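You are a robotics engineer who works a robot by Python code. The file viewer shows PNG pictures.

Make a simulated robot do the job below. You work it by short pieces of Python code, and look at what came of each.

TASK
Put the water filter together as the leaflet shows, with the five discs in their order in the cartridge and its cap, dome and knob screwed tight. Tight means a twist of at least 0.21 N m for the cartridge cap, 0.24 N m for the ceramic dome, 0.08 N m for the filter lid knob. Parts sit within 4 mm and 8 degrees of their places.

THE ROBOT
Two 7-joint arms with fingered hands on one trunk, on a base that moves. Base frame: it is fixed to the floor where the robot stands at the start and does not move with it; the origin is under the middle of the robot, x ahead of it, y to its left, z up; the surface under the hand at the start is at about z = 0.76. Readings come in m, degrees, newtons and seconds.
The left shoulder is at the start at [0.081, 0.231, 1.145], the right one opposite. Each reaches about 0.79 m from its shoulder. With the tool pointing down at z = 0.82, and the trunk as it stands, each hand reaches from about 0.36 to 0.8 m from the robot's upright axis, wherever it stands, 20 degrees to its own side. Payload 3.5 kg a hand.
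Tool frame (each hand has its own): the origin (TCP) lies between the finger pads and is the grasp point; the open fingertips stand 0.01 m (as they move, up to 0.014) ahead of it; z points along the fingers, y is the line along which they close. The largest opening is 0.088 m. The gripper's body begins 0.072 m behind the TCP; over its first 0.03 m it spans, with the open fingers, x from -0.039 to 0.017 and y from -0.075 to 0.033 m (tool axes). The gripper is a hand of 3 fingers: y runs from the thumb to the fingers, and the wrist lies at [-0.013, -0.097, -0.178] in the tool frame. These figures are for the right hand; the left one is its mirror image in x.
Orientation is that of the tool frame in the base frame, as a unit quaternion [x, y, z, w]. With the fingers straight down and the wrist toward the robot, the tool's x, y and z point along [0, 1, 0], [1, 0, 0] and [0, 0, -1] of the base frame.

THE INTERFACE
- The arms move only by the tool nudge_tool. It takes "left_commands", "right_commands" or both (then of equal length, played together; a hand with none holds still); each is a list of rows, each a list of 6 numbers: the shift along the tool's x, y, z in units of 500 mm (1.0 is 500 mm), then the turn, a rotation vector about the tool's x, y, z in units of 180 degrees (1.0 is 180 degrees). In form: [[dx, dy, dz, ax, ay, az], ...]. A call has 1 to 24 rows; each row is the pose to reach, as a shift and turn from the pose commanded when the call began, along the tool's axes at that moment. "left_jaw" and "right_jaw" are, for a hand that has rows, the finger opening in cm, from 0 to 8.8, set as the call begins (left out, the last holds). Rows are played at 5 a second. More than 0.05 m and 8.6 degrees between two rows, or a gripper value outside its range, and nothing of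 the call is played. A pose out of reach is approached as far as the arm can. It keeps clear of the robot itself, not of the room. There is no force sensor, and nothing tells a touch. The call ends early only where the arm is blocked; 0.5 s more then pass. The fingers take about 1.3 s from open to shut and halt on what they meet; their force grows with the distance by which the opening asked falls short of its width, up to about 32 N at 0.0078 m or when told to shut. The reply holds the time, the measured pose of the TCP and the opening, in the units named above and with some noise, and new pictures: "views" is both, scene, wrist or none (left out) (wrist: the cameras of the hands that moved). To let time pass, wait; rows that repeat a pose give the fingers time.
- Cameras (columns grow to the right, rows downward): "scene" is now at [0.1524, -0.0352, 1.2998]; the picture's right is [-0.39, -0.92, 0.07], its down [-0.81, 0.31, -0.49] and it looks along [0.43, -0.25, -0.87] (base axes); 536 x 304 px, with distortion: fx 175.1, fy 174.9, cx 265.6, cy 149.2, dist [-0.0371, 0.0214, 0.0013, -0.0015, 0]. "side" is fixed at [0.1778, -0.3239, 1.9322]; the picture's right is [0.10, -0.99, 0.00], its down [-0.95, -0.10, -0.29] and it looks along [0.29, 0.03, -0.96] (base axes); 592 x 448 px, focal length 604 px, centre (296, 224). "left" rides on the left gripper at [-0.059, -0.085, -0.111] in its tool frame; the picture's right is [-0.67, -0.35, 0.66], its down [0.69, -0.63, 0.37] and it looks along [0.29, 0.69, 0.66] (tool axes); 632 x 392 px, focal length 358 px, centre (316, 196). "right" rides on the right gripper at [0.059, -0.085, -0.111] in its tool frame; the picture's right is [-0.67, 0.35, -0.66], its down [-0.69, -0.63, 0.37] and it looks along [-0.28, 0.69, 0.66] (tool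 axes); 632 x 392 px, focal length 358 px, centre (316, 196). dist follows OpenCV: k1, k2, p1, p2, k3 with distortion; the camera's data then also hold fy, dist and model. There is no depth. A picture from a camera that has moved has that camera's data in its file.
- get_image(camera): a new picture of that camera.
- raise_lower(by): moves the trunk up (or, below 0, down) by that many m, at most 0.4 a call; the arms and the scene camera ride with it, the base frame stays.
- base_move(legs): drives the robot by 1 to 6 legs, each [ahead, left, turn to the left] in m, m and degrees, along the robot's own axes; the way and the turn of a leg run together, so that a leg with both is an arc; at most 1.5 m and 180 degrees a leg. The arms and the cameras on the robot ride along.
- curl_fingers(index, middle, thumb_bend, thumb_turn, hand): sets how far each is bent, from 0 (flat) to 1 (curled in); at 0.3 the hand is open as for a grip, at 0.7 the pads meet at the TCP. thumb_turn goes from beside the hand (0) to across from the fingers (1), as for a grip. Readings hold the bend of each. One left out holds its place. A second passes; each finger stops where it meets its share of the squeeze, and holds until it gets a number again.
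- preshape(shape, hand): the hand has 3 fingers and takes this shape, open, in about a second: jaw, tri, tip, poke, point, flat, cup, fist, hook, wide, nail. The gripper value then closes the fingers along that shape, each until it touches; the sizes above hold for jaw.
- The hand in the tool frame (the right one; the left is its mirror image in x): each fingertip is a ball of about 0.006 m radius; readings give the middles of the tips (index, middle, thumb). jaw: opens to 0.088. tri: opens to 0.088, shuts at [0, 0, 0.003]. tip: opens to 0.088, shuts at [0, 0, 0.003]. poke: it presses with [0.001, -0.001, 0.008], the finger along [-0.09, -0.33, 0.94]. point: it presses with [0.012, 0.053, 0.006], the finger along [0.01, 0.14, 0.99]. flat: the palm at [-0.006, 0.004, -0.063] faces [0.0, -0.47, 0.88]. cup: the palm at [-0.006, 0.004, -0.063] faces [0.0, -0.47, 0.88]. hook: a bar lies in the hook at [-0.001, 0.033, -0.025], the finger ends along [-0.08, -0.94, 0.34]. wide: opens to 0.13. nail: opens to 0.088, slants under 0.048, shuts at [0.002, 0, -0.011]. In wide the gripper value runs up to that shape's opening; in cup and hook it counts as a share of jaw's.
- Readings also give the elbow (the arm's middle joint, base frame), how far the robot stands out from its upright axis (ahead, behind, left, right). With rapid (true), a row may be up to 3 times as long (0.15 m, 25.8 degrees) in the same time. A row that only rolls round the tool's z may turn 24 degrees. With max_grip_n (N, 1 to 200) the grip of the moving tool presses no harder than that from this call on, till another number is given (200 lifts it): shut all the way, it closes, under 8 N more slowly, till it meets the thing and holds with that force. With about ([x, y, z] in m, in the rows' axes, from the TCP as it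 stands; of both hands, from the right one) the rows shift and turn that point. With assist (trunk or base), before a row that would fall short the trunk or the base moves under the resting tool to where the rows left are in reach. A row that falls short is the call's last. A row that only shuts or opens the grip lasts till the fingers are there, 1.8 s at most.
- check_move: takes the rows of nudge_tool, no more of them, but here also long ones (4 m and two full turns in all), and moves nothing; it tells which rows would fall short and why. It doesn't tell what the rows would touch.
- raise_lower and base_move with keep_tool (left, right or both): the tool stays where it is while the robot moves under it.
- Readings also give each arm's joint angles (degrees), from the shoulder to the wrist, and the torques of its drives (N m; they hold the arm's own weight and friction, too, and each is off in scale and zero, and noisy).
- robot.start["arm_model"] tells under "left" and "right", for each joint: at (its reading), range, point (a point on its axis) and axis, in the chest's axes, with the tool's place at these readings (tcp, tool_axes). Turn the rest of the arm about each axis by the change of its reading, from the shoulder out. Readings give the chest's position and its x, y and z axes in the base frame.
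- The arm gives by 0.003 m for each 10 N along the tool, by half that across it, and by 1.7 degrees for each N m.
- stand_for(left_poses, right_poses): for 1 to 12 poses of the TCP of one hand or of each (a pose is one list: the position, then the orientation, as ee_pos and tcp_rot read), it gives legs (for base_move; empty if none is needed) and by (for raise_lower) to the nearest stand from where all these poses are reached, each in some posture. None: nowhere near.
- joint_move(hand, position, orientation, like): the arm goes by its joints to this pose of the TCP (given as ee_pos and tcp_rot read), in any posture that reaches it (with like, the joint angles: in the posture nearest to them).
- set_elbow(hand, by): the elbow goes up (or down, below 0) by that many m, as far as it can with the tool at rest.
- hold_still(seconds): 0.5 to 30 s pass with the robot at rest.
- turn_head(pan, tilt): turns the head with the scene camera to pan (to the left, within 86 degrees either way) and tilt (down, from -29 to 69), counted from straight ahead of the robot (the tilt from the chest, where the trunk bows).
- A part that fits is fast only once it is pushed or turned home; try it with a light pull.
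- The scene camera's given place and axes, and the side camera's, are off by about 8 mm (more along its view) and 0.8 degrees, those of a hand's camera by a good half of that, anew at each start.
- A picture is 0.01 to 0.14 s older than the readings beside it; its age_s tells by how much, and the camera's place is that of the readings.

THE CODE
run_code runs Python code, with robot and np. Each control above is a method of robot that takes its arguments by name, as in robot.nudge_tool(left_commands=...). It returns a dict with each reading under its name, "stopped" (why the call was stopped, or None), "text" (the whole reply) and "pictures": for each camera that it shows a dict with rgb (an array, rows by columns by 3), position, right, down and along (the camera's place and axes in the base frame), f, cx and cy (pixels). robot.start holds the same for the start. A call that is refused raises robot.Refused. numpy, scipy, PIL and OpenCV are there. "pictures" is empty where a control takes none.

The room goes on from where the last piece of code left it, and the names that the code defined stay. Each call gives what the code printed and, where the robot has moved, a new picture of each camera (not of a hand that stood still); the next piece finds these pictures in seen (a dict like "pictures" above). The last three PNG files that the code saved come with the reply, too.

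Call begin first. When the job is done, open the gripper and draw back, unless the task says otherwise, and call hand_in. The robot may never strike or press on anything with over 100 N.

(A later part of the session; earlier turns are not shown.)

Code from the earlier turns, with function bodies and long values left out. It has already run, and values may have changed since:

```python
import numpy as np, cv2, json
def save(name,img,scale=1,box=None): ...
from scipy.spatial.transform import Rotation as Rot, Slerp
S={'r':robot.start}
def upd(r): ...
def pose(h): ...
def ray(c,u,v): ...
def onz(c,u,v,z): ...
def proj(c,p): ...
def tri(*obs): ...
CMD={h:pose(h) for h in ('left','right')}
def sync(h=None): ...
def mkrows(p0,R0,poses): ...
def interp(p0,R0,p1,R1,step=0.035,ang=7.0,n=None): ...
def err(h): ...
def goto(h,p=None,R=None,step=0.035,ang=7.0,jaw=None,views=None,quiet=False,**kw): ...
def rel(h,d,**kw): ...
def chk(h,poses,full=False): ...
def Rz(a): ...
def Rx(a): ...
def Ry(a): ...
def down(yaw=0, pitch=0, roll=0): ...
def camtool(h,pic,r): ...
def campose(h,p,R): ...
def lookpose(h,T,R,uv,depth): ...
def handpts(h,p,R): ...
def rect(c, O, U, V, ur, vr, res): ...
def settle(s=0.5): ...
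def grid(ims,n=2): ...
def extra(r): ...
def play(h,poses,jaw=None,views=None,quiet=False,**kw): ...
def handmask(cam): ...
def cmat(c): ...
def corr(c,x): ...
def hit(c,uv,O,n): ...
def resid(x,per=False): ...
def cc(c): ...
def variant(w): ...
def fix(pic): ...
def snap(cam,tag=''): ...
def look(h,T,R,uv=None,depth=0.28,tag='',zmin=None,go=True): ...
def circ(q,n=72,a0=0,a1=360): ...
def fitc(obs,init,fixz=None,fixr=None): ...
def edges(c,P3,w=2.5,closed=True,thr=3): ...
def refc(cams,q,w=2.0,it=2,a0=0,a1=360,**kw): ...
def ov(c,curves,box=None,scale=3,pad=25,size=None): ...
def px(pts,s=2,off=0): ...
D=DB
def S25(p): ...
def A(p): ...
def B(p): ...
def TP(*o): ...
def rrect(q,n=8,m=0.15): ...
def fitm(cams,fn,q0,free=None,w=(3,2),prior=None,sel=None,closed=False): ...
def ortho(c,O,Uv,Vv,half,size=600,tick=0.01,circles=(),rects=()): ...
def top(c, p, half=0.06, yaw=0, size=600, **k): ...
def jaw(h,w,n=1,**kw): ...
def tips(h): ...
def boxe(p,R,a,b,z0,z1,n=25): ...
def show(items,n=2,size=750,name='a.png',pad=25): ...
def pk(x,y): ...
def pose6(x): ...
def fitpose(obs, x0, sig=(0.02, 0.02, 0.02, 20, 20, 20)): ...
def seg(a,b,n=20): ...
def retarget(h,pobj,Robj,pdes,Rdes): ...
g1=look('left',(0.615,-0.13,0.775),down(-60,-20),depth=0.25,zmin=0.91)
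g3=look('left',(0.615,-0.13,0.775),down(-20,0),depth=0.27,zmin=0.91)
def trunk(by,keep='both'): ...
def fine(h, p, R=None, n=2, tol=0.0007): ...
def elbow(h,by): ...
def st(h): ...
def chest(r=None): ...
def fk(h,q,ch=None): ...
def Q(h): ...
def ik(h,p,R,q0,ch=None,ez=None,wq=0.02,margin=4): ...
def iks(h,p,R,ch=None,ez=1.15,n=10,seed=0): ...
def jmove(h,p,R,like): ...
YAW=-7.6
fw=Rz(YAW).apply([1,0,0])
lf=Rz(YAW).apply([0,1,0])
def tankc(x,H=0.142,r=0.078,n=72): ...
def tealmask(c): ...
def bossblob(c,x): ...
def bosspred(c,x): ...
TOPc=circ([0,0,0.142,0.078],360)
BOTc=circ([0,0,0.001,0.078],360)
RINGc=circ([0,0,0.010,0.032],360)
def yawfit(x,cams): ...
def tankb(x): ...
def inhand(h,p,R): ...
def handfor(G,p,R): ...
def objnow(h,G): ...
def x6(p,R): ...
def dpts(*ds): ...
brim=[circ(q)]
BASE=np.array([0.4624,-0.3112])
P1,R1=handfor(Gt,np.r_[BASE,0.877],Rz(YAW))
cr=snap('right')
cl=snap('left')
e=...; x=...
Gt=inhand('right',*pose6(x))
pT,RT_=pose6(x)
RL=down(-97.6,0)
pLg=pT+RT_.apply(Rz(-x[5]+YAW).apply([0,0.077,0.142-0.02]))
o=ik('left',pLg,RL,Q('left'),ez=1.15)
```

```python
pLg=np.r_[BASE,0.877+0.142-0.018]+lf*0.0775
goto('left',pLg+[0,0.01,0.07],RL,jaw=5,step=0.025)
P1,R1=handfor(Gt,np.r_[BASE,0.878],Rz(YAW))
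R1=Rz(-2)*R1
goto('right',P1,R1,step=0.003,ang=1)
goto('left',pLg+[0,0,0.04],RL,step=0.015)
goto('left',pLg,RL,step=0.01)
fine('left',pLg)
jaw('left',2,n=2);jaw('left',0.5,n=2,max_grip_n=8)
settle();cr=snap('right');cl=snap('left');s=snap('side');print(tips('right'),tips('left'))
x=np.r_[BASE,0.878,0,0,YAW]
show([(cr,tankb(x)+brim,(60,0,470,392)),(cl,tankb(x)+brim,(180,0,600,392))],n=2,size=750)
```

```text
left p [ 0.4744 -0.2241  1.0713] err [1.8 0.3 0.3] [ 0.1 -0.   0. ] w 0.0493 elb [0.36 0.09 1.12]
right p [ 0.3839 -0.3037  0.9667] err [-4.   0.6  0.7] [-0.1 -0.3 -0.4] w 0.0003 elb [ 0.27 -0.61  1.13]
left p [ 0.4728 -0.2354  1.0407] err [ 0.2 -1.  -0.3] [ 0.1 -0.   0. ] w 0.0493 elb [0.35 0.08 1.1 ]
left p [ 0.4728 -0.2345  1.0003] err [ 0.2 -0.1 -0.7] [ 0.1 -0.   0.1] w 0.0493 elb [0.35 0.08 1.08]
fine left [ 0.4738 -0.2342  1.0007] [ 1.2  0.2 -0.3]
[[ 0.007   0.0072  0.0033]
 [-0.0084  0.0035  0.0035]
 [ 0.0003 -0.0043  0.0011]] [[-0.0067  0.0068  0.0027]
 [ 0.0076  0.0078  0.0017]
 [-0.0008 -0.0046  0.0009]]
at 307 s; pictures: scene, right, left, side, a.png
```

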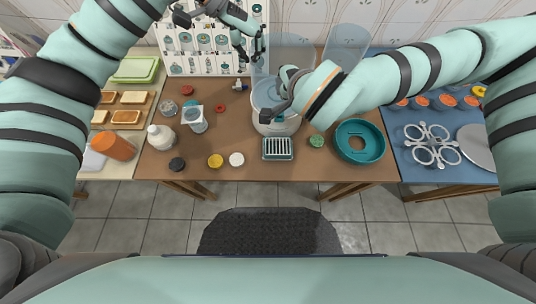

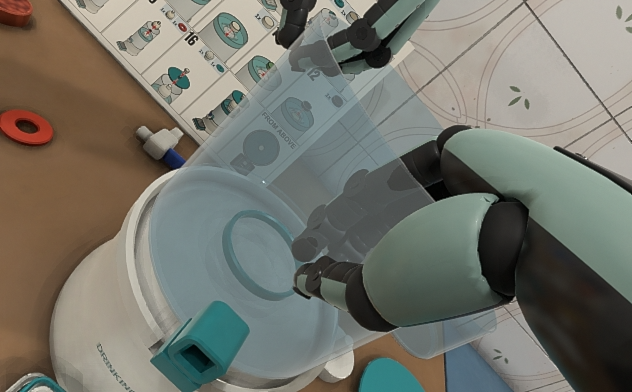

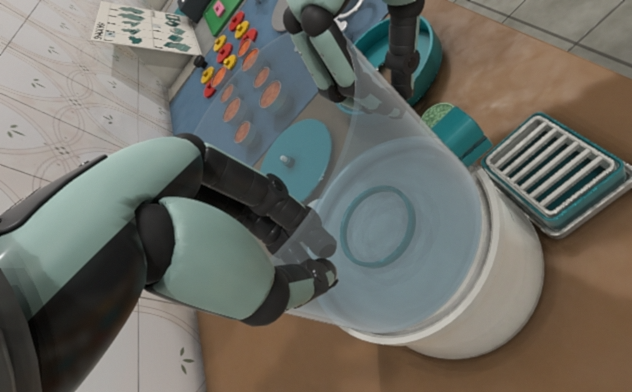

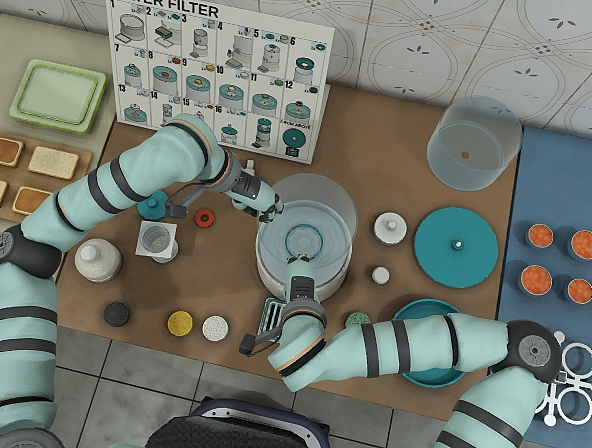

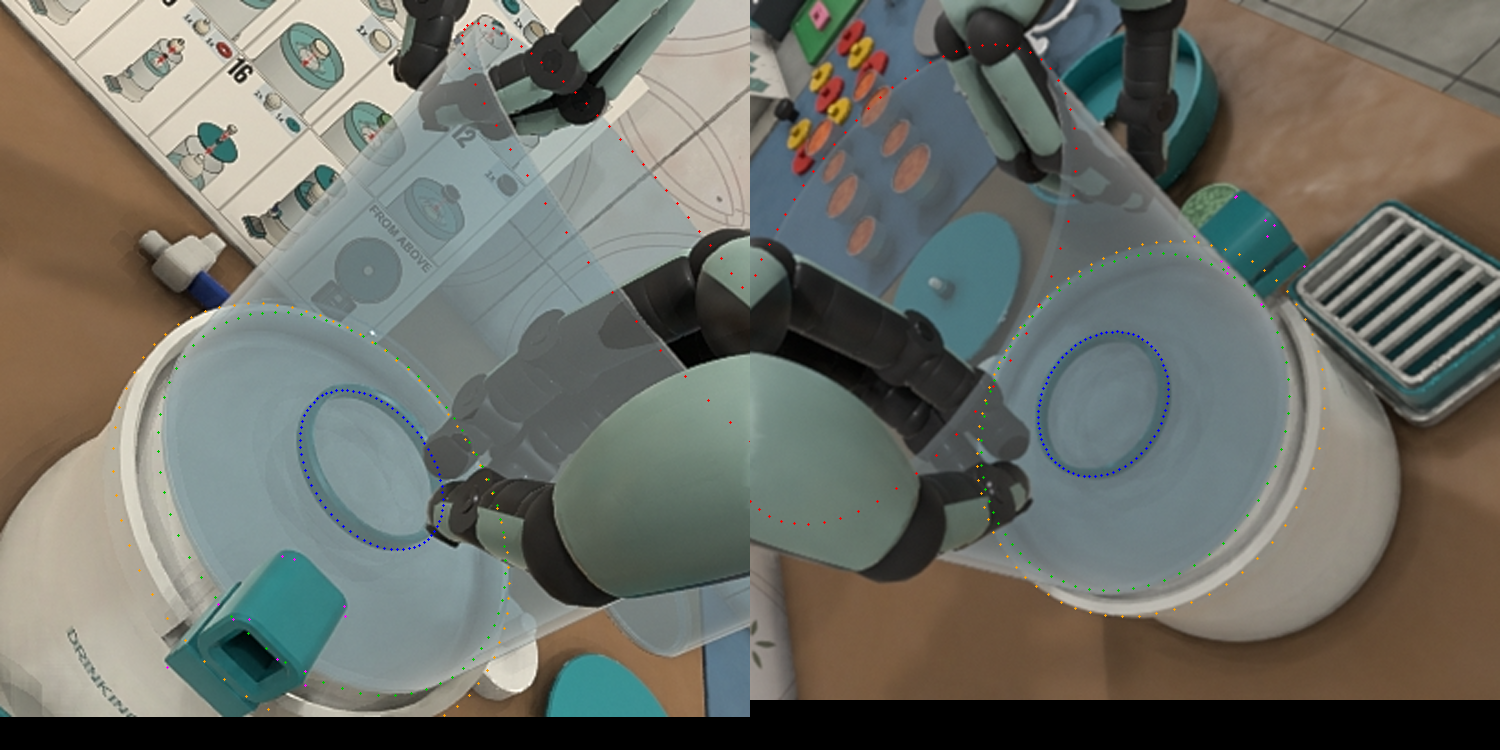

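```python
def play2(PL_,PR_,jl=None,jr=None,**kw):
    for i in range(0,len(PL_),24):
        a={'left_commands':mkrows(*CMD['left'],PL_[i:i+24]),'right_commands':mkrows(*CMD['right'],PR_[i:i+24])}
        if i==0 and jl is not None:a['left_jaw']=jl
        if i==0 and jr is not None:a['right_jaw']=jr
        a.update(kw);r=upd(robot.nudge_tool(**a));CMD['left']=PL_[i:i+24][-1];CMD['right']=PR_[i:i+24][-1]
        ex=extra(r);r['bad']=False
        if ex:print('NOTE',ex)
        if r['stopped'] or any('short' in l for l in ex): print('STOPPED',r['stopped']);sync();r['bad']=True;return r
    return r
def rel2(d,step=0.005,rot=None,about=None,ang=2,quiet=False,**kw):
    d=np.array(d,float);rv=np.zeros(3) if rot is None else rot.as_rotvec();about=np.zeros(3) if about is None else np.array(about)
    n=max(1,int(np.ceil(max(np.linalg.norm(d)/step,np.degrees(np.linalg.norm(rv))/ang)-1e-9)));P_={}
    for h in CMD:
        p,R=CMD[h];P_[h]=[(about+Rot.from_rotvec(rv*i/n).apply(p-about)+d*i/n,Rot.from_rotvec(rv*i/n)*R) for i in range(1,n+1)]
    r=play2(P_['left'],P_['right'],**kw)
    if not quiet: st('left');st('right')
    return r
def tq(h): return np.array(S['r'][h+'_joint torques'])
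def wrench(h,dt):
    p,R,pts,ax=fk(h,Q(h));J=np.hstack([np.cross(ax,p-pts),ax])
    w=1/np.array([0.6,0.6,0.4,0.4,0.1,0.1,0.05]);A=np.vstack([J*w[:,None],np.diag([0.01]*3+[2]*3)])
    return -np.linalg.lstsq(A,np.r_[dt*w,np.zeros(6)],rcond=None)[0]   # force of the world on the hand
rel2([0.0005,0,-0.003],step=0.003);T0={h:tq(h) for h in CMD}
for i in range(4):
    rel2([0,0,-0.004],step=0.002,quiet=True)
    print([( (pose(h)[0][2]).round(4),err(h)[0].round(1),wrench(h,tq(h)-T0[h])[:3].round(1)) for h in CMD])
    if max(wrench(h,tq(h)-T0[h])[2] for h in CMD)>7: break
settle();cr=snap('right');cl=snap('left')
x=np.r_[BASE,0.860,0,0,YAW]
show([(cr,tankb(x)+brim,(60,0,470,392)),(cl,tankb(x)+brim,(180,0,600,392))],n=2,size=750)
```

```text
left p [ 0.474  -0.2348  0.9977] err [ 0.9 -0.4 -0.3] [ 0.1 -0.   0.1] w 0.0036 elb [0.35 0.08 1.07]
right p [ 0.3849 -0.3024  0.9623] err [-3.5  1.9 -0.7] [-0.  -0.2 -0.4] w 0.0003 elb [ 0.27 -0.61  1.13]
[(np.float64(0.9941), array([ 1.3, -1.5,  0.1]), array([-0.4,  0.9,  0.3])), (np.float64(0.9592), array([-3.4,  0.5,  0.2]), array([0.1, 1.3, 0.8]))]
[(np.float64(0.9905), array([ 1.9, -1.5,  0.5]), array([-2. ,  1.9,  1.7])), (np.float64(0.9564), array([-3.5, -0.2,  1.4]), array([-1.6,  0.3,  1.3]))]
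[(np.float64(0.9878), array([-0.2, -0.1,  1.8]), array([1.6, 0.2, 0. ])), (np.float64(0.9514), array([-3.9,  3.3,  0.4]), array([-4.2,  3.1,  3.4]))]
[(np.float64(0.9825), array([-0.2,  0.3,  0.5]), array([-1.6,  0.4, -0.3])), (np.float64(0.9492), array([-5.2,  1.3,  2.2]), array([-3.4,  2.4,  4.5]))]
at 312 s; pictures: scene, right, left, side, a.png
```

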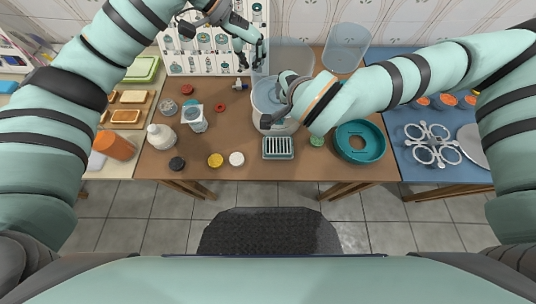

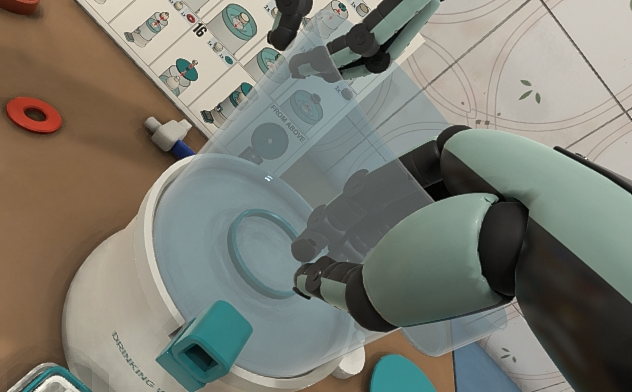

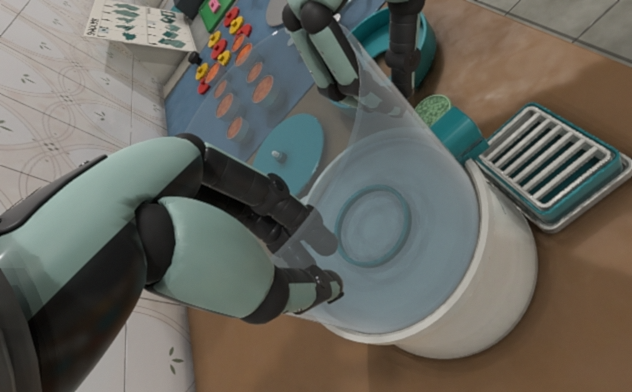

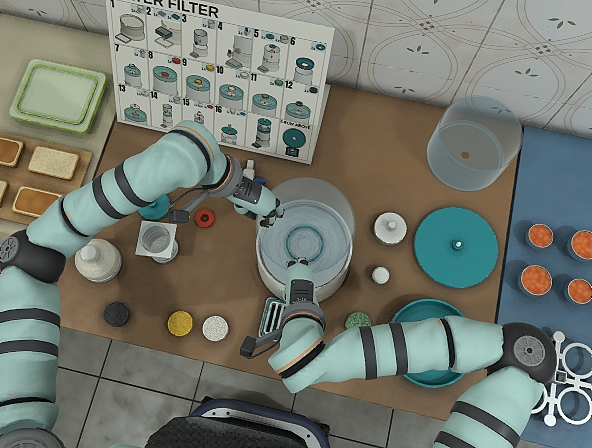

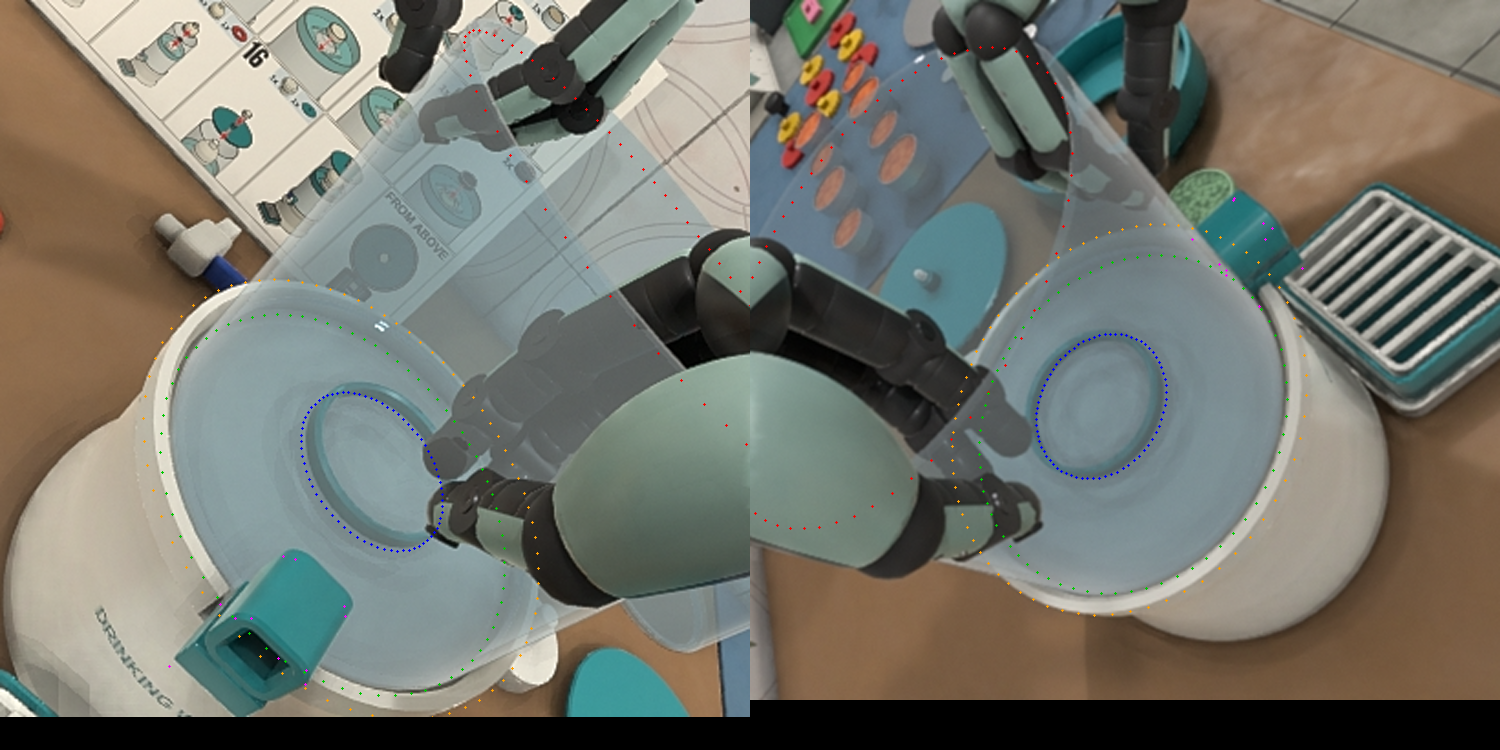

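```python
rel2([0,0,0],jl=3.5,jr=3.5,max_grip_n=200);settle()
rel2([0,0,0.085],step=0.015)
goto('left',[0.44,-0.13,1.05],down(-75,10))
cl=look('left',(0.44,-0.31,0.92),down(-65,15),uv=(480,170),depth=0.33)
goto('right',[0.36,-0.42,1.08],down(20,10))
cr=look('right',(0.44,-0.31,0.92),down(35,15),uv=(150,170),depth=0.33)
s=snap('side')
x=np.r_[BASE+[0.001,0],0.860,0,0,YAW]
show([(cr,tankb(x)+brim),(cl,tankb(x)+brim),(s,tankb(x)+brim)],n=2,size=750)
```

```text
left p [ 0.4733 -0.2352  0.9836] err [ 0.2 -0.8  1.6] [ 0.1 -0.   0.1] w 0.0348 elb [0.35 0.09 1.06]
right p [ 0.3849 -0.3037  0.9485] err [-3.5  0.6  1.5] [-0.1  0.3 -0.1] w 0.0339 elb [ 0.27 -0.61  1.12]
left p [ 0.4733 -0.2347  1.0678] err [ 0.2 -0.3  0.8] [ 0.1 -0.   0.1] w 0.0348 elb [0.36 0.08 1.12]
right p [ 0.3848 -0.304   1.0324] err [-3.6  0.3  0.4] [-0.1  0.3 -0.1] w 0.0346 elb [ 0.27 -0.61  1.18]
left p [ 0.4416 -0.1311  1.0494] err [ 1.6 -1.1 -0.6] [ 0.1 -0.1 -0. ] w 0.0348 elb [0.28 0.21 1.08]
left p [ 0.4481 -0.1329  1.0833] err [-0.9  1.8  0.4] [0.  0.2 0. ] w 0.0348 elb [0.28 0.22 1.09]
id 99
right p [ 0.357  -0.4194  1.0811] err [-3.   0.6  1.1] [ 0.  -0.1 -0.1] w 0.0343 elb [ 0.13 -0.73  1.19]
right p [ 0.3587 -0.4644  1.0851] err [-4.3  1.7  1.5] [-0.  -0.1  0.1] w 0.0343 elb [ 0.05 -0.75  1.19]
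id 100
at 321 s; pictures: scene, right, left, side, a.png
```

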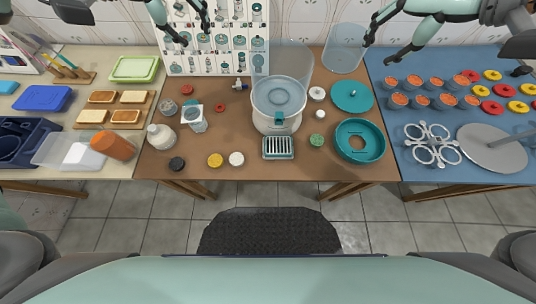

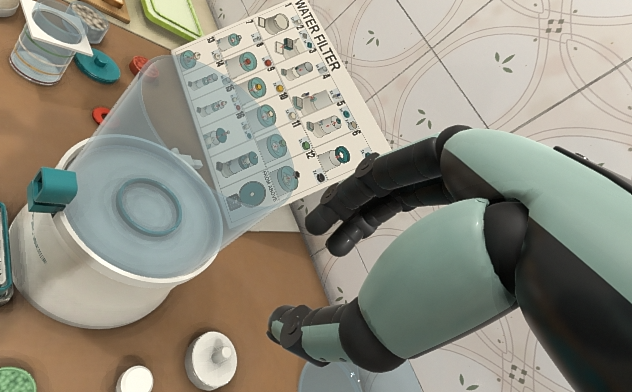

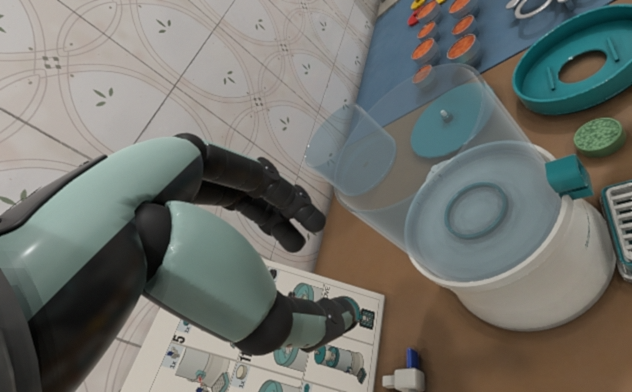

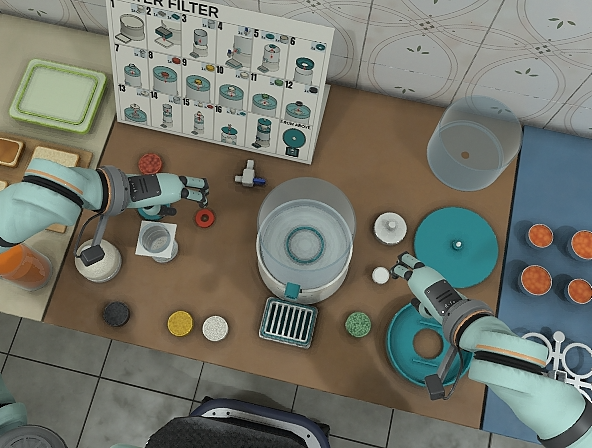

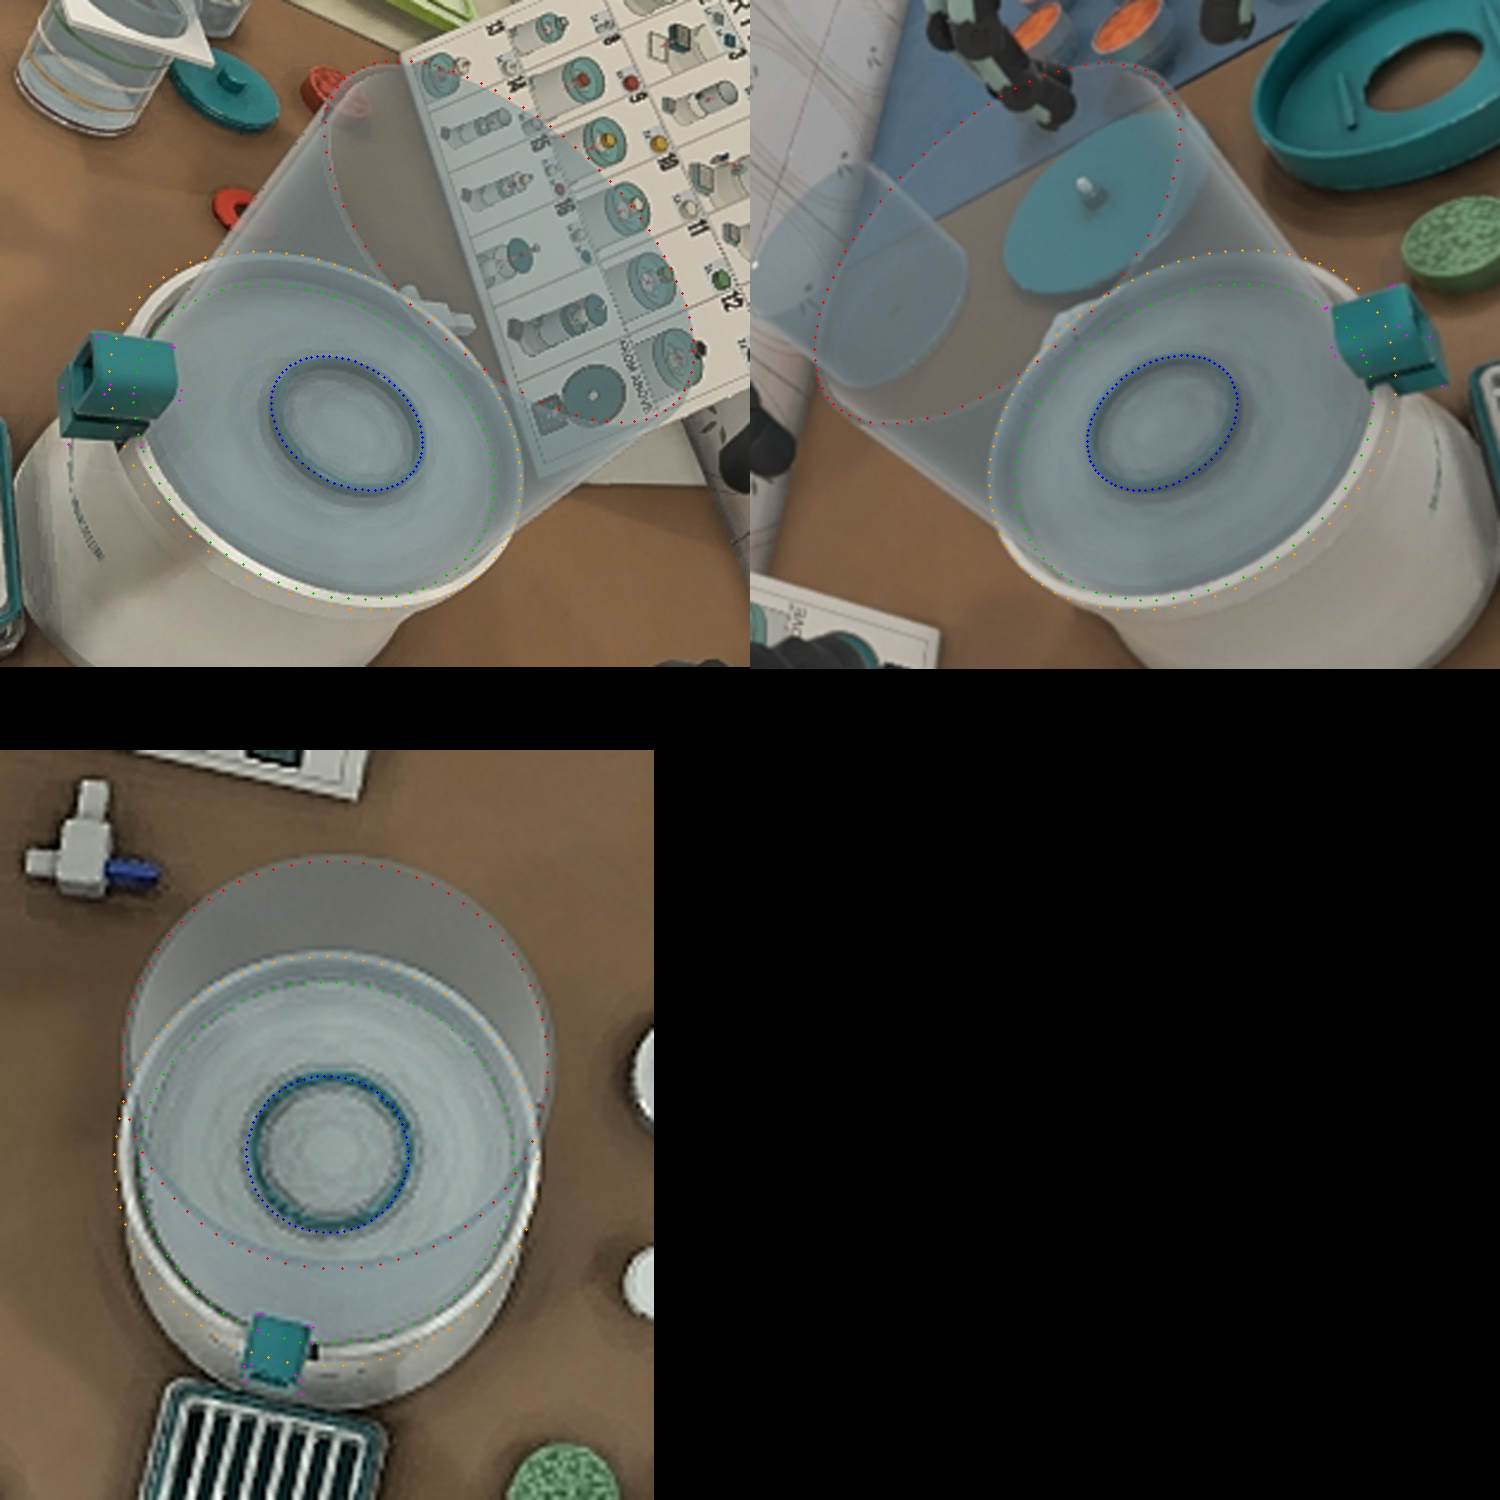

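```python
AX=np.array([0.4645,-0.3118])
OBS={'filter':[AX[0],AX[1],0.088,1.005],'cart':[0.457,-0.036,0.047,0.848],'dome':[0.416,0.083,0.043,0.842],'ut':[0.72,-0.627,0.082,0.876],'orange':[0.385,0.215,0.045,0.93],'rack':[0.34,-0.82,0.12,0.86],'pole':[0.33,-1.0,0.08,1.0]}
def spheres(h,q,ch=None):
    p,R,pts,_=fk(h,q,ch);s=1 if h=='right' else -1
    out=[(pts[1]+(pts[3]-pts[1])*t,0.052) for t in np.linspace(0.3,1,5)]
    w=p+R.apply([-0.013*s,-0.097,-0.178])
    out+=[(pts[3]+(w-pts[3])*t,0.042) for t in np.linspace(0,1,7)]+[(w,0.052)]
    out+=[(p+R.apply([a*s,b,c]),r) for a,b,c,r in[(-0.011,-0.055,-0.125,0.032),(0.063,-0.093,-0.12,0.022),(-0.004,-0.02,-0.09,0.02),(-0.003,0.015,-0.07,0.018)]]
    return out
def clear(h,q,ch=None):
    best=(9,'')
    for i,(c,r) in enumerate(spheres(h,q,ch)):
        cand=[(c[2]-r-0.80,'table')]+[(np.hypot(max(0,np.hypot(c[0]-o[0],c[1]-o[1])-o[2]),max(0,c[2]-o[3]))-r,k) for k,o in OBS.items()]
        d,k=min(cand)
        if d<best[0]:best=(round(float(d),3),k,i)
    return best
def armgap(ql,qr):
    return round(min(np.linalg.norm(a-b)-r-s for a,r in spheres('left',ql) for b,s in spheres('right',qr)),3)
def plan(h,poses,q=None,ez=1.15):
    q=Q(h) if q is None else q
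    for p,R in poses:
        q,e,el=ik(h,np.array(p,float),R,q,ez=ez);print(h,np.round(p,3),'e',round(e,1),q.round(0),'elb',el.round(2),clear(h,q))
    return q
# tap frame: X peg, Z lever
Rtap0=Rx(90);ptap0=np.array([0.6225,-0.186,0.770])
GA=(np.array([0.0095,0.002,0]),Rtap0.inv()*down(0))       # left tool in tap frame
GB=(np.array([0.001,0,0.001]),Ry(-20)*down(90))           # right tool in tap frame
def toolat(p,R,G): return np.array(p)+R.apply(G[0]),R*G[1]
print(GB[1].apply([0,0,1]),Rtap0.apply([0,0,1]))
plan('left',[toolat(ptap0,Rtap0,GA)])
for ph_,yw,ro in [((0.36,-0.10,0.93),-8,35),((0.36,-0.12,0.93),-8,20),((0.38,-0.12,0.95),10,30)]:
    Rho=Rz(yw)*Rx(ro)
    ql=plan('left',[toolat(ph_,Rho,GA)]);qr=plan('right',[toolat(ph_,Rho,GB)]);print(armgap(ql,qr))
pins=np.r_[AX,0.884]-fw*(0.0985+0.015)
plan('right',[toolat(pins-fw*0.04,Rz(YAW),GB),toolat(pins,Rz(YAW),GB)],qr)
```

```text
[ 0.342  -0.     -0.9397] [ 0. -1.  0.]
left [ 0.632 -0.186  0.772] e 0.0 [  92.   31. -105.   62.   73.  -52.   96.] elb [0.37 0.01 1.09] (-0.013, 'filter', 14)
left [ 0.37  -0.1    0.931] e 0.1 [ 19.  88. -28. 138.  56. -20.  98.] elb [0.14 0.3  1.09] (0.104, 'cart', 16)
right [ 0.361 -0.101  0.931] e 0.1 [ 90.  33. -88. 118.   4. -36.  82.] elb [ 0.3  -0.55  1.09] (0.042, 'filter', 12)
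0.065
left [ 0.37  -0.119  0.931] e 0.0 [ 40.  90. -60. 135. 109.  13.  32.] elb [0.17 0.29 1.11] (0.087, 'orange', 12)
right [ 0.361 -0.12   0.931] e 0.0 [ 94.  34. -85. 118.  41. -43.  55.] elb [ 0.3  -0.54  1.12] (0.054, 'filter', 12)
0.065
left [ 0.389 -0.117  0.951] e 27.3 [ 53.  91. -68. 140. 160.  33. -22.] elb [0.19 0.28 1.12] (0.105, 'cart', 16)
right [ 0.381 -0.12   0.951] e 0.1 [ 92.  38. -84. 107.  98. -10. -27.] elb [ 0.29 -0.57  1.11] (-0.003, 'filter', 12)
0.078
right [ 0.313 -0.292  0.885] e 0.0 [ 91.  59. -90. 138.  59. -51.  36.] elb [ 0.24 -0.66  1.14] (0.068, 'filter', 16)
right [ 0.353 -0.297  0.885] e 0.0 [ 94.  59. -92. 130.  64. -44.  26.] elb [ 0.24 -0.65  1.15] (0.028, 'filter', 16)
at 321 s; pictures: none, as the robot has not moved
```

```python
GA=(np.array([0.0095,0.002,0]),Rtap0.inv()*Rx(-20)*down(0))
print(toolat(ptap0,Rtap0,GA)[1].apply([0,0,1]))
q0=plan('left',[toolat(ptap0,Rtap0,GA)])
for ph_,yw,ro in [((0.38,-0.10,0.93),-8,40),((0.38,-0.12,0.93),-20,40),((0.40,-0.10,0.96),-20,45),((0.36,-0.12,0.92),-25,35)]:
    Rho=Rz(yw)*Rx(ro)
    ql=plan('left',[toolat(ph_,Rho,GA)],q0);qr=plan('right',[toolat(ph_,Rho,GB)]);print(armgap(ql,qr))
print(Q('left'),Q('right'))
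```

```text
[ 0.     -0.342  -0.9397]
left [ 0.632 -0.186  0.772] e 0.1 [ 86.  40. -99.  68.  63. -32.  98.] elb [0.36 0.06 1.08] (0.019, 'table', 16)
left [ 0.39  -0.1    0.931] e 0.0 [ 69.  94. -93. 131.  81.  22.  59.] elb [0.19 0.28 1.15] (0.062, 'orange', 12)
right [ 0.381 -0.101  0.931] e 0.1 [ 87.  34. -88. 113.  -9. -30.  90.] elb [ 0.29 -0.55  1.07] (0.021, 'filter', 12)
0.081
left [ 0.389 -0.122  0.931] e 0.0 [ 78.  88. -99. 123.  45.  24.  93.] elb [0.22 0.26 1.15] (0.06, 'orange', 12)
right [ 0.381 -0.121  0.931] e 0.1 [ 92.  34. -95. 120.  -3. -54. 104.] elb [ 0.3  -0.55  1.1 ] (0.056, 'filter', 12)
0.081
left [ 0.409 -0.102  0.961] e 0.0 [  87.   93. -102.  122.   26.   22.  116.] elb [0.21 0.27 1.18] (0.074, 'orange', 12)
right [ 0.401 -0.101  0.961] e 0.1 [ 93.  32. -91. 116.  -6. -52. 107.] elb [ 0.3  -0.54  1.1 ] (0.042, 'filter', 12)
0.081
left [ 0.369 -0.123  0.921] e 0.0 [  79.   86. -106.  121.   38.   35.   93.] elb [0.23 0.26 1.14] (0.047, 'orange', 12)
right [ 0.361 -0.121  0.921] e 0.0 [ 95.  30. -97. 124.  10. -68. 105.] elb [ 0.3  -0.52  1.11] (0.08, 'filter', 9)
0.081
[ 64.6  68.5 -22.9 117.2 116.6 -78.5  24.8] [ 64.8  99.  -31.3 133.6 111.  -54.4  35.3]
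at 321 s; pictures: none, as the robot has not moved
```

```python
def boxlines(lo,hi,n=14):
    out=[];c=np.array([lo,hi],float)
    for ax in range(3):
        o=[i for i in range(3) if i!=ax]
        for a in (0,1):
            for b in (0,1):
                p=np.zeros((n,3));p[:,ax]=np.linspace(lo[ax],hi[ax],n);p[:,o[0]]=c[a,o[0]];p[:,o[1]]=c[b,o[1]];out.append(p)
    return np.vstack(out)
TAP=[boxlines((-0.015,-0.0105,-0.0105),(0.015,0.0105,0.0105)),boxlines((0.015,-0.0058,-0.0058),(0.035,0.0058,0.0058),8),boxlines((-0.0115,-0.008,0.0105),(-0.0045,0.008,0.035),8),circ([-0.007,0,-0.0255,0.006],20)]
def tapc(p,R): return [p+R.apply(k) for k in TAP]
ptap0=np.array([0.6212,-0.1845,0.7698]);Rtap0=Rz(-1.5)*Rx(90)
GA=(np.array([0.010,0.002,0]),Rx(90).inv()*Rx(-20)*down(0))
pA,RA=toolat(ptap0,Rtap0,GA);zA=RA.apply([0,0,1])
goto('right',[0.33,-0.5,1.08],down(30,0))
goto('left',[0.53,-0.11,1.0],down(-20,0,-10),jaw=7)
goto('left',pA-zA*0.10,RA)
goto('left',pA-zA*0.04,RA,step=0.02)
c=fine('left',pA-zA*0.04);print(tips('left'))
show([(k,tapc(ptap0,Rtap0)) for k in (c,g1,g3,D[32],D[17],D[19])],n=3,size=520,pad=8)
```

```text
right p [ 0.3257 -0.4991  1.0806] err [-4.3  0.9  0.6] [-0.1 -0.2 -0.3] w 0.0343 elb [ 0.04 -0.75  1.21]
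left p [ 0.5307 -0.1118  1.0012] err [ 0.7 -1.8  1.2] [ 0.2 -0.3 -0. ] w 0.0717 elb [0.3  0.19 1.1 ]
left p [ 0.6325 -0.1517  0.867 ] err [ 0.4 -1.1  1.2] [-0.  -0.1  0.1] w 0.0717 elb [0.32 0.12 1.01]
left p [ 0.6319 -0.1721  0.8113] err [ 0.3 -1.   1.9] [0.  0.  0.2] w 0.0717 elb [0.32 0.09 0.98]
fine left [ 0.6316 -0.1694  0.8095] [0.  1.7 0.2]
[[-0.0073  0.041   0.0041]
 [ 0.0077  0.0403  0.0033]
 [-0.001  -0.0418  0.0035]]
at 330 s; pictures: scene, right, left, side, a.png
```

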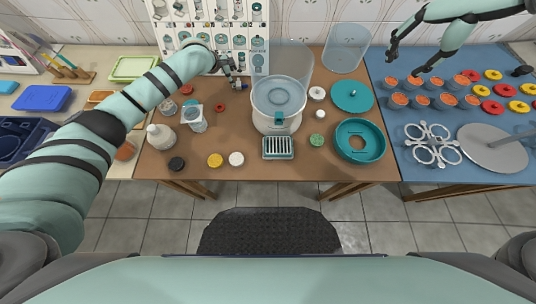

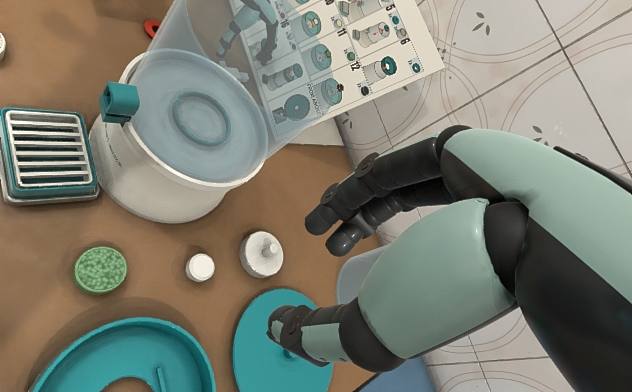

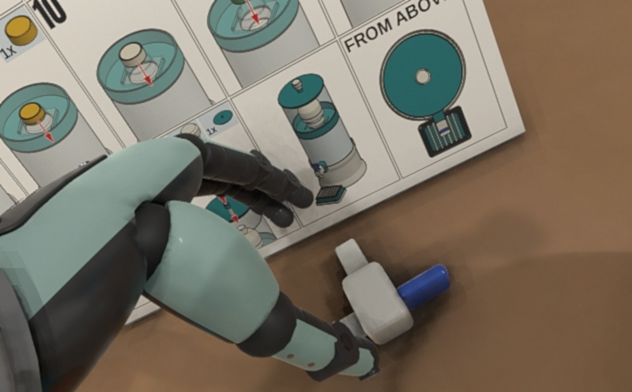

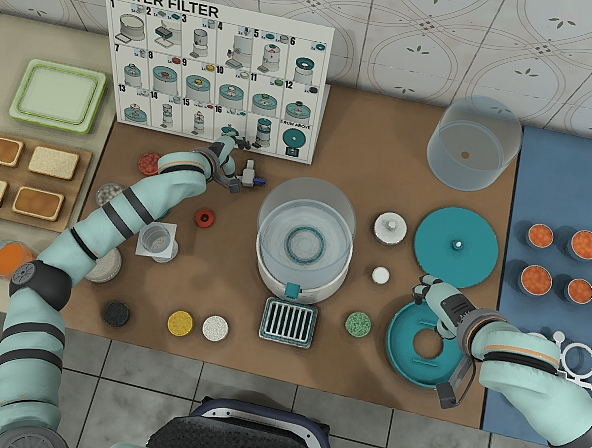

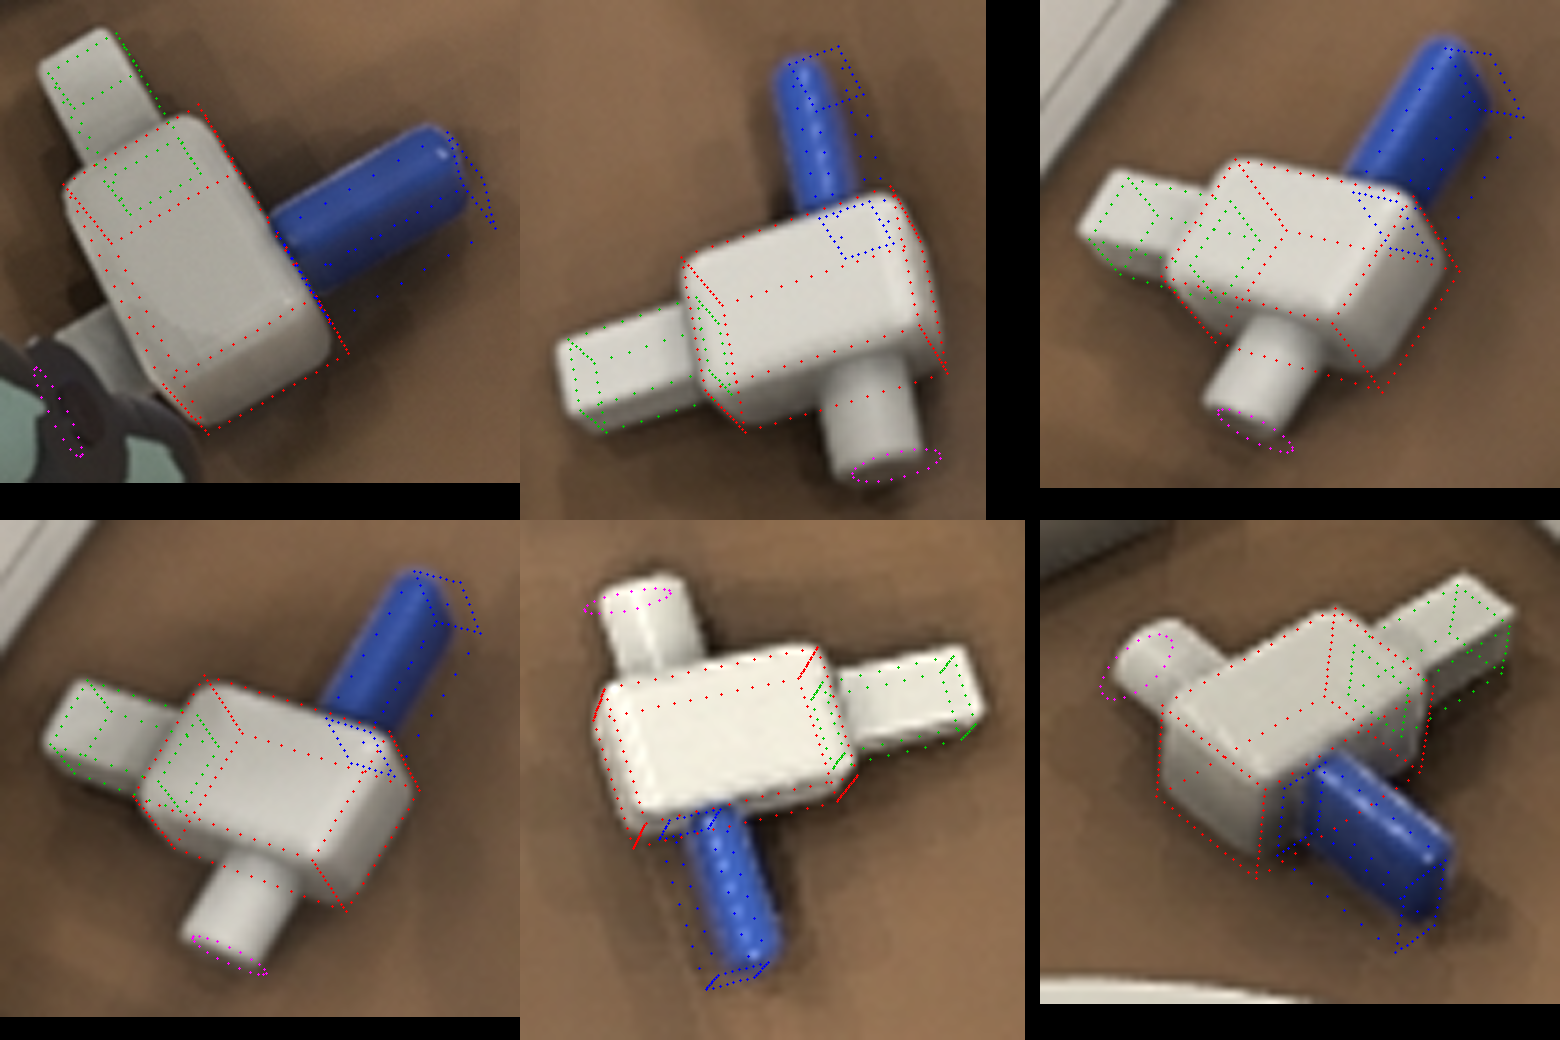

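```python
TAP=[boxlines((-0.015,-0.0105,-0.0105),(0.015,0.0105,0.0105)),boxlines((0.015,-0.0058,-0.0058),(0.0355,0.0058,0.0058),8),boxlines((-0.0095,-0.008,0.0105),(-0.003,0.008,0.034),8),circ([-0.006,0,-0.0255,0.006],20)]
ptap0=np.array([0.6217,-0.1840,0.770])
GA=(np.array([0.0102,0.0032,-0.0008]),Rx(90).inv()*Rx(-20)*down(0))
pA,RA=toolat(ptap0,Rtap0,GA)
elbow('left',0.07)
settle();c=snap('left');off=CMD['left'][0]-c['tool'][0]
goto('left',pA-zA*0.012+off,RA,step=0.008,jaw=6.6)
c=fine('left',pA-zA*0.012)
rel('left',zA*0.012,step=0.004)
settle();c0=snap('left');print(c0['tool'][0]-pA,tips('left'))
jaw('left',5.5);jaw('left',0,max_grip_n=8);settle();c1=snap('left');print(tips('left'),S['r']['left_grip_width'])
rel('left',[0,0,0.012],step=0.003);settle();c2=snap('left');print(tips('left'))
def tapL(c): 
    p,R=c['tool'];Rr=R*GA[1].inv();return p-Rr.apply(GA[0]),Rr
show([(k,tapc(*tapL(k))) for k in (c0,c1,c2)],n=3,size=520,pad=25)
```

```text
[] None [0.3433, 0.1016, 1.0614] [77.5, 45.9, -77.7, 74.4, 66.3, -44.9, 85.8]
left p [ 0.6328 -0.1807  0.7834] err [ 1.7 -0.2  0.8] [-0.   0.1  0.1] w 0.0654 elb [0.34 0.09 1.04]
fine left [ 0.6327 -0.1795  0.7846] [ 0.6 -0.1  0.1]
left p [ 0.6318 -0.1845  0.7729] err [1.3 0.2 0.5] [0.  0.  0.2] w 0.066 elb [0.34 0.08 1.03]
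[-0.0006 -0.001  -0.0002] [[-0.0065  0.0392  0.0028]
 [ 0.0079  0.0391  0.0025]
 [-0.0003 -0.0409  0.0029]]
[[-0.007   0.0155  0.0043]
 [ 0.0065  0.0308  0.003 ]
 [ 0.0007 -0.0342  0.003 ]] 0.0448
left p [ 0.6321 -0.1852  0.786 ] err [ 1.6 -0.5  1.6] [0.  0.  0.2] w 0.0337 elb [0.34 0.09 1.04]
[[-0.0066  0.0056  0.003 ]
 [ 0.0076  0.0292  0.0042]
 [ 0.0003 -0.0306  0.0028]]
at 340 s; pictures: scene, left, side, a.png
```

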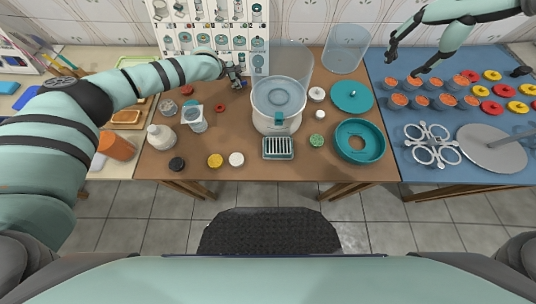

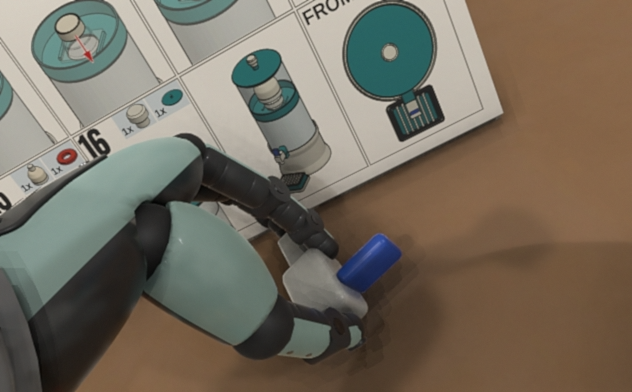

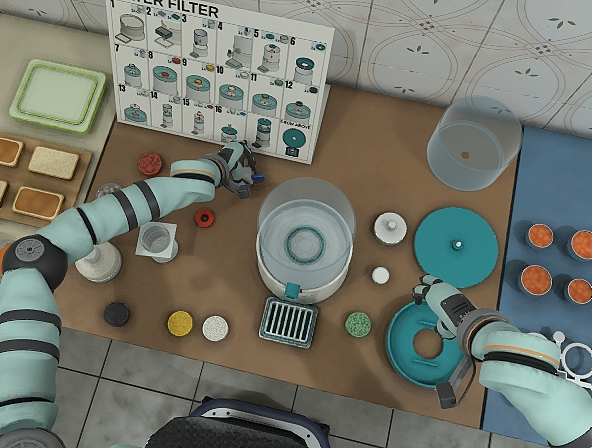

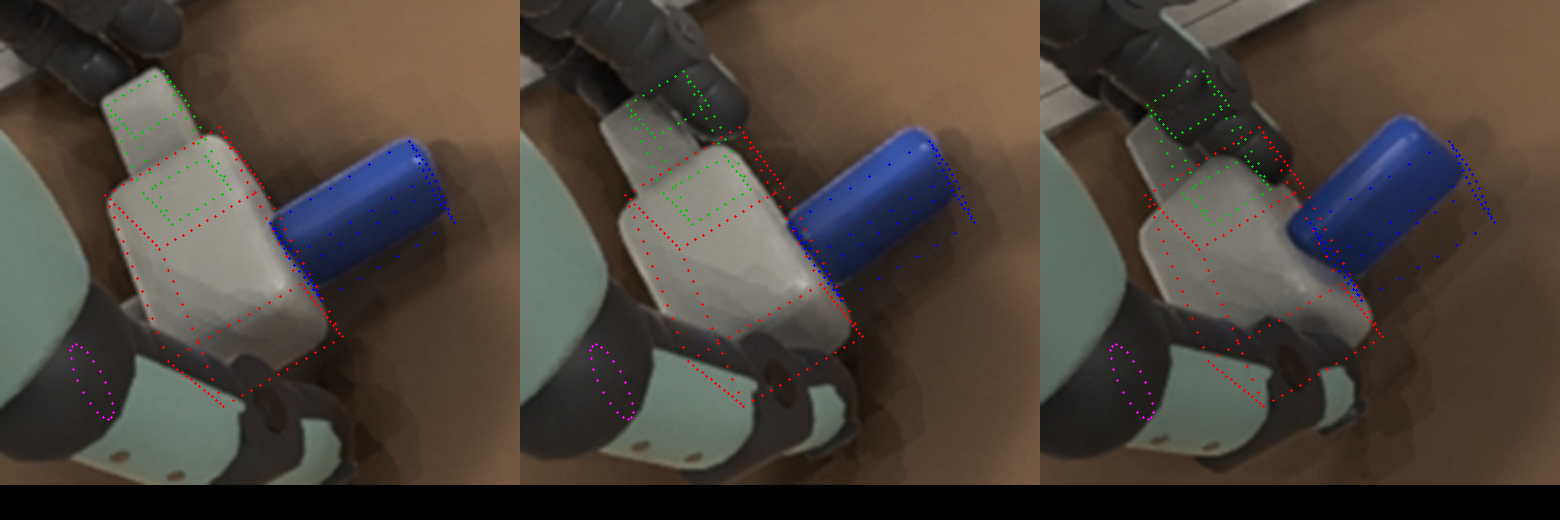

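```python
rel('left',[0,0,-0.011],step=0.003)
jaw('left',7,n=2);settle()
rel('left',-zA*0.04,step=0.01)
upd(robot.preshape(shape='tip',hand='left'))
for w in (7,6,5,4,7):
    jaw('left',w);print(w,S['r']['left_grip_width'],(tips('left')*1000).round(1).tolist())
settle();c=snap('left');s=snap('side')
show([(c,tapc(ptap0,Rtap0))],n=1,size=700,pad=45)
```

```text
left p [ 0.6322 -0.1844  0.7772] err [1.7 0.3 3.8] [-0.1 -0.2  0.1] w 0.0332 elb [0.34 0.08 1.04]
left p [ 0.6331 -0.1705  0.811 ] err [2.3 0.5 0. ] [-0.  -0.1  0.2] w 0.0712 elb [0.35 0.1  1.06]
7 0.0684 [[0.2, 37.7, 3.9], [6.9, -3.3, -39.9], [0.1, -38.3, 3.7]]
6 0.0611 [[0.6, 35.8, 3.8], [7.5, -2.9, -39.9], [0.1, -36.0, 3.9]]
5 0.048 [[0.7, 28.4, 3.6], [7.5, -2.9, -39.9], [0.4, -32.0, 3.4]]
4 0.0385 [[0.1, 25.0, 3.1], [7.5, -2.9, -39.9], [0.1, -25.8, 2.8]]
7 0.0715 [[0.4, 40.8, 3.0], [7.5, -2.9, -39.9], [0.3, -42.9, 3.1]]
at 352 s; pictures: scene, left, side, a.png
```

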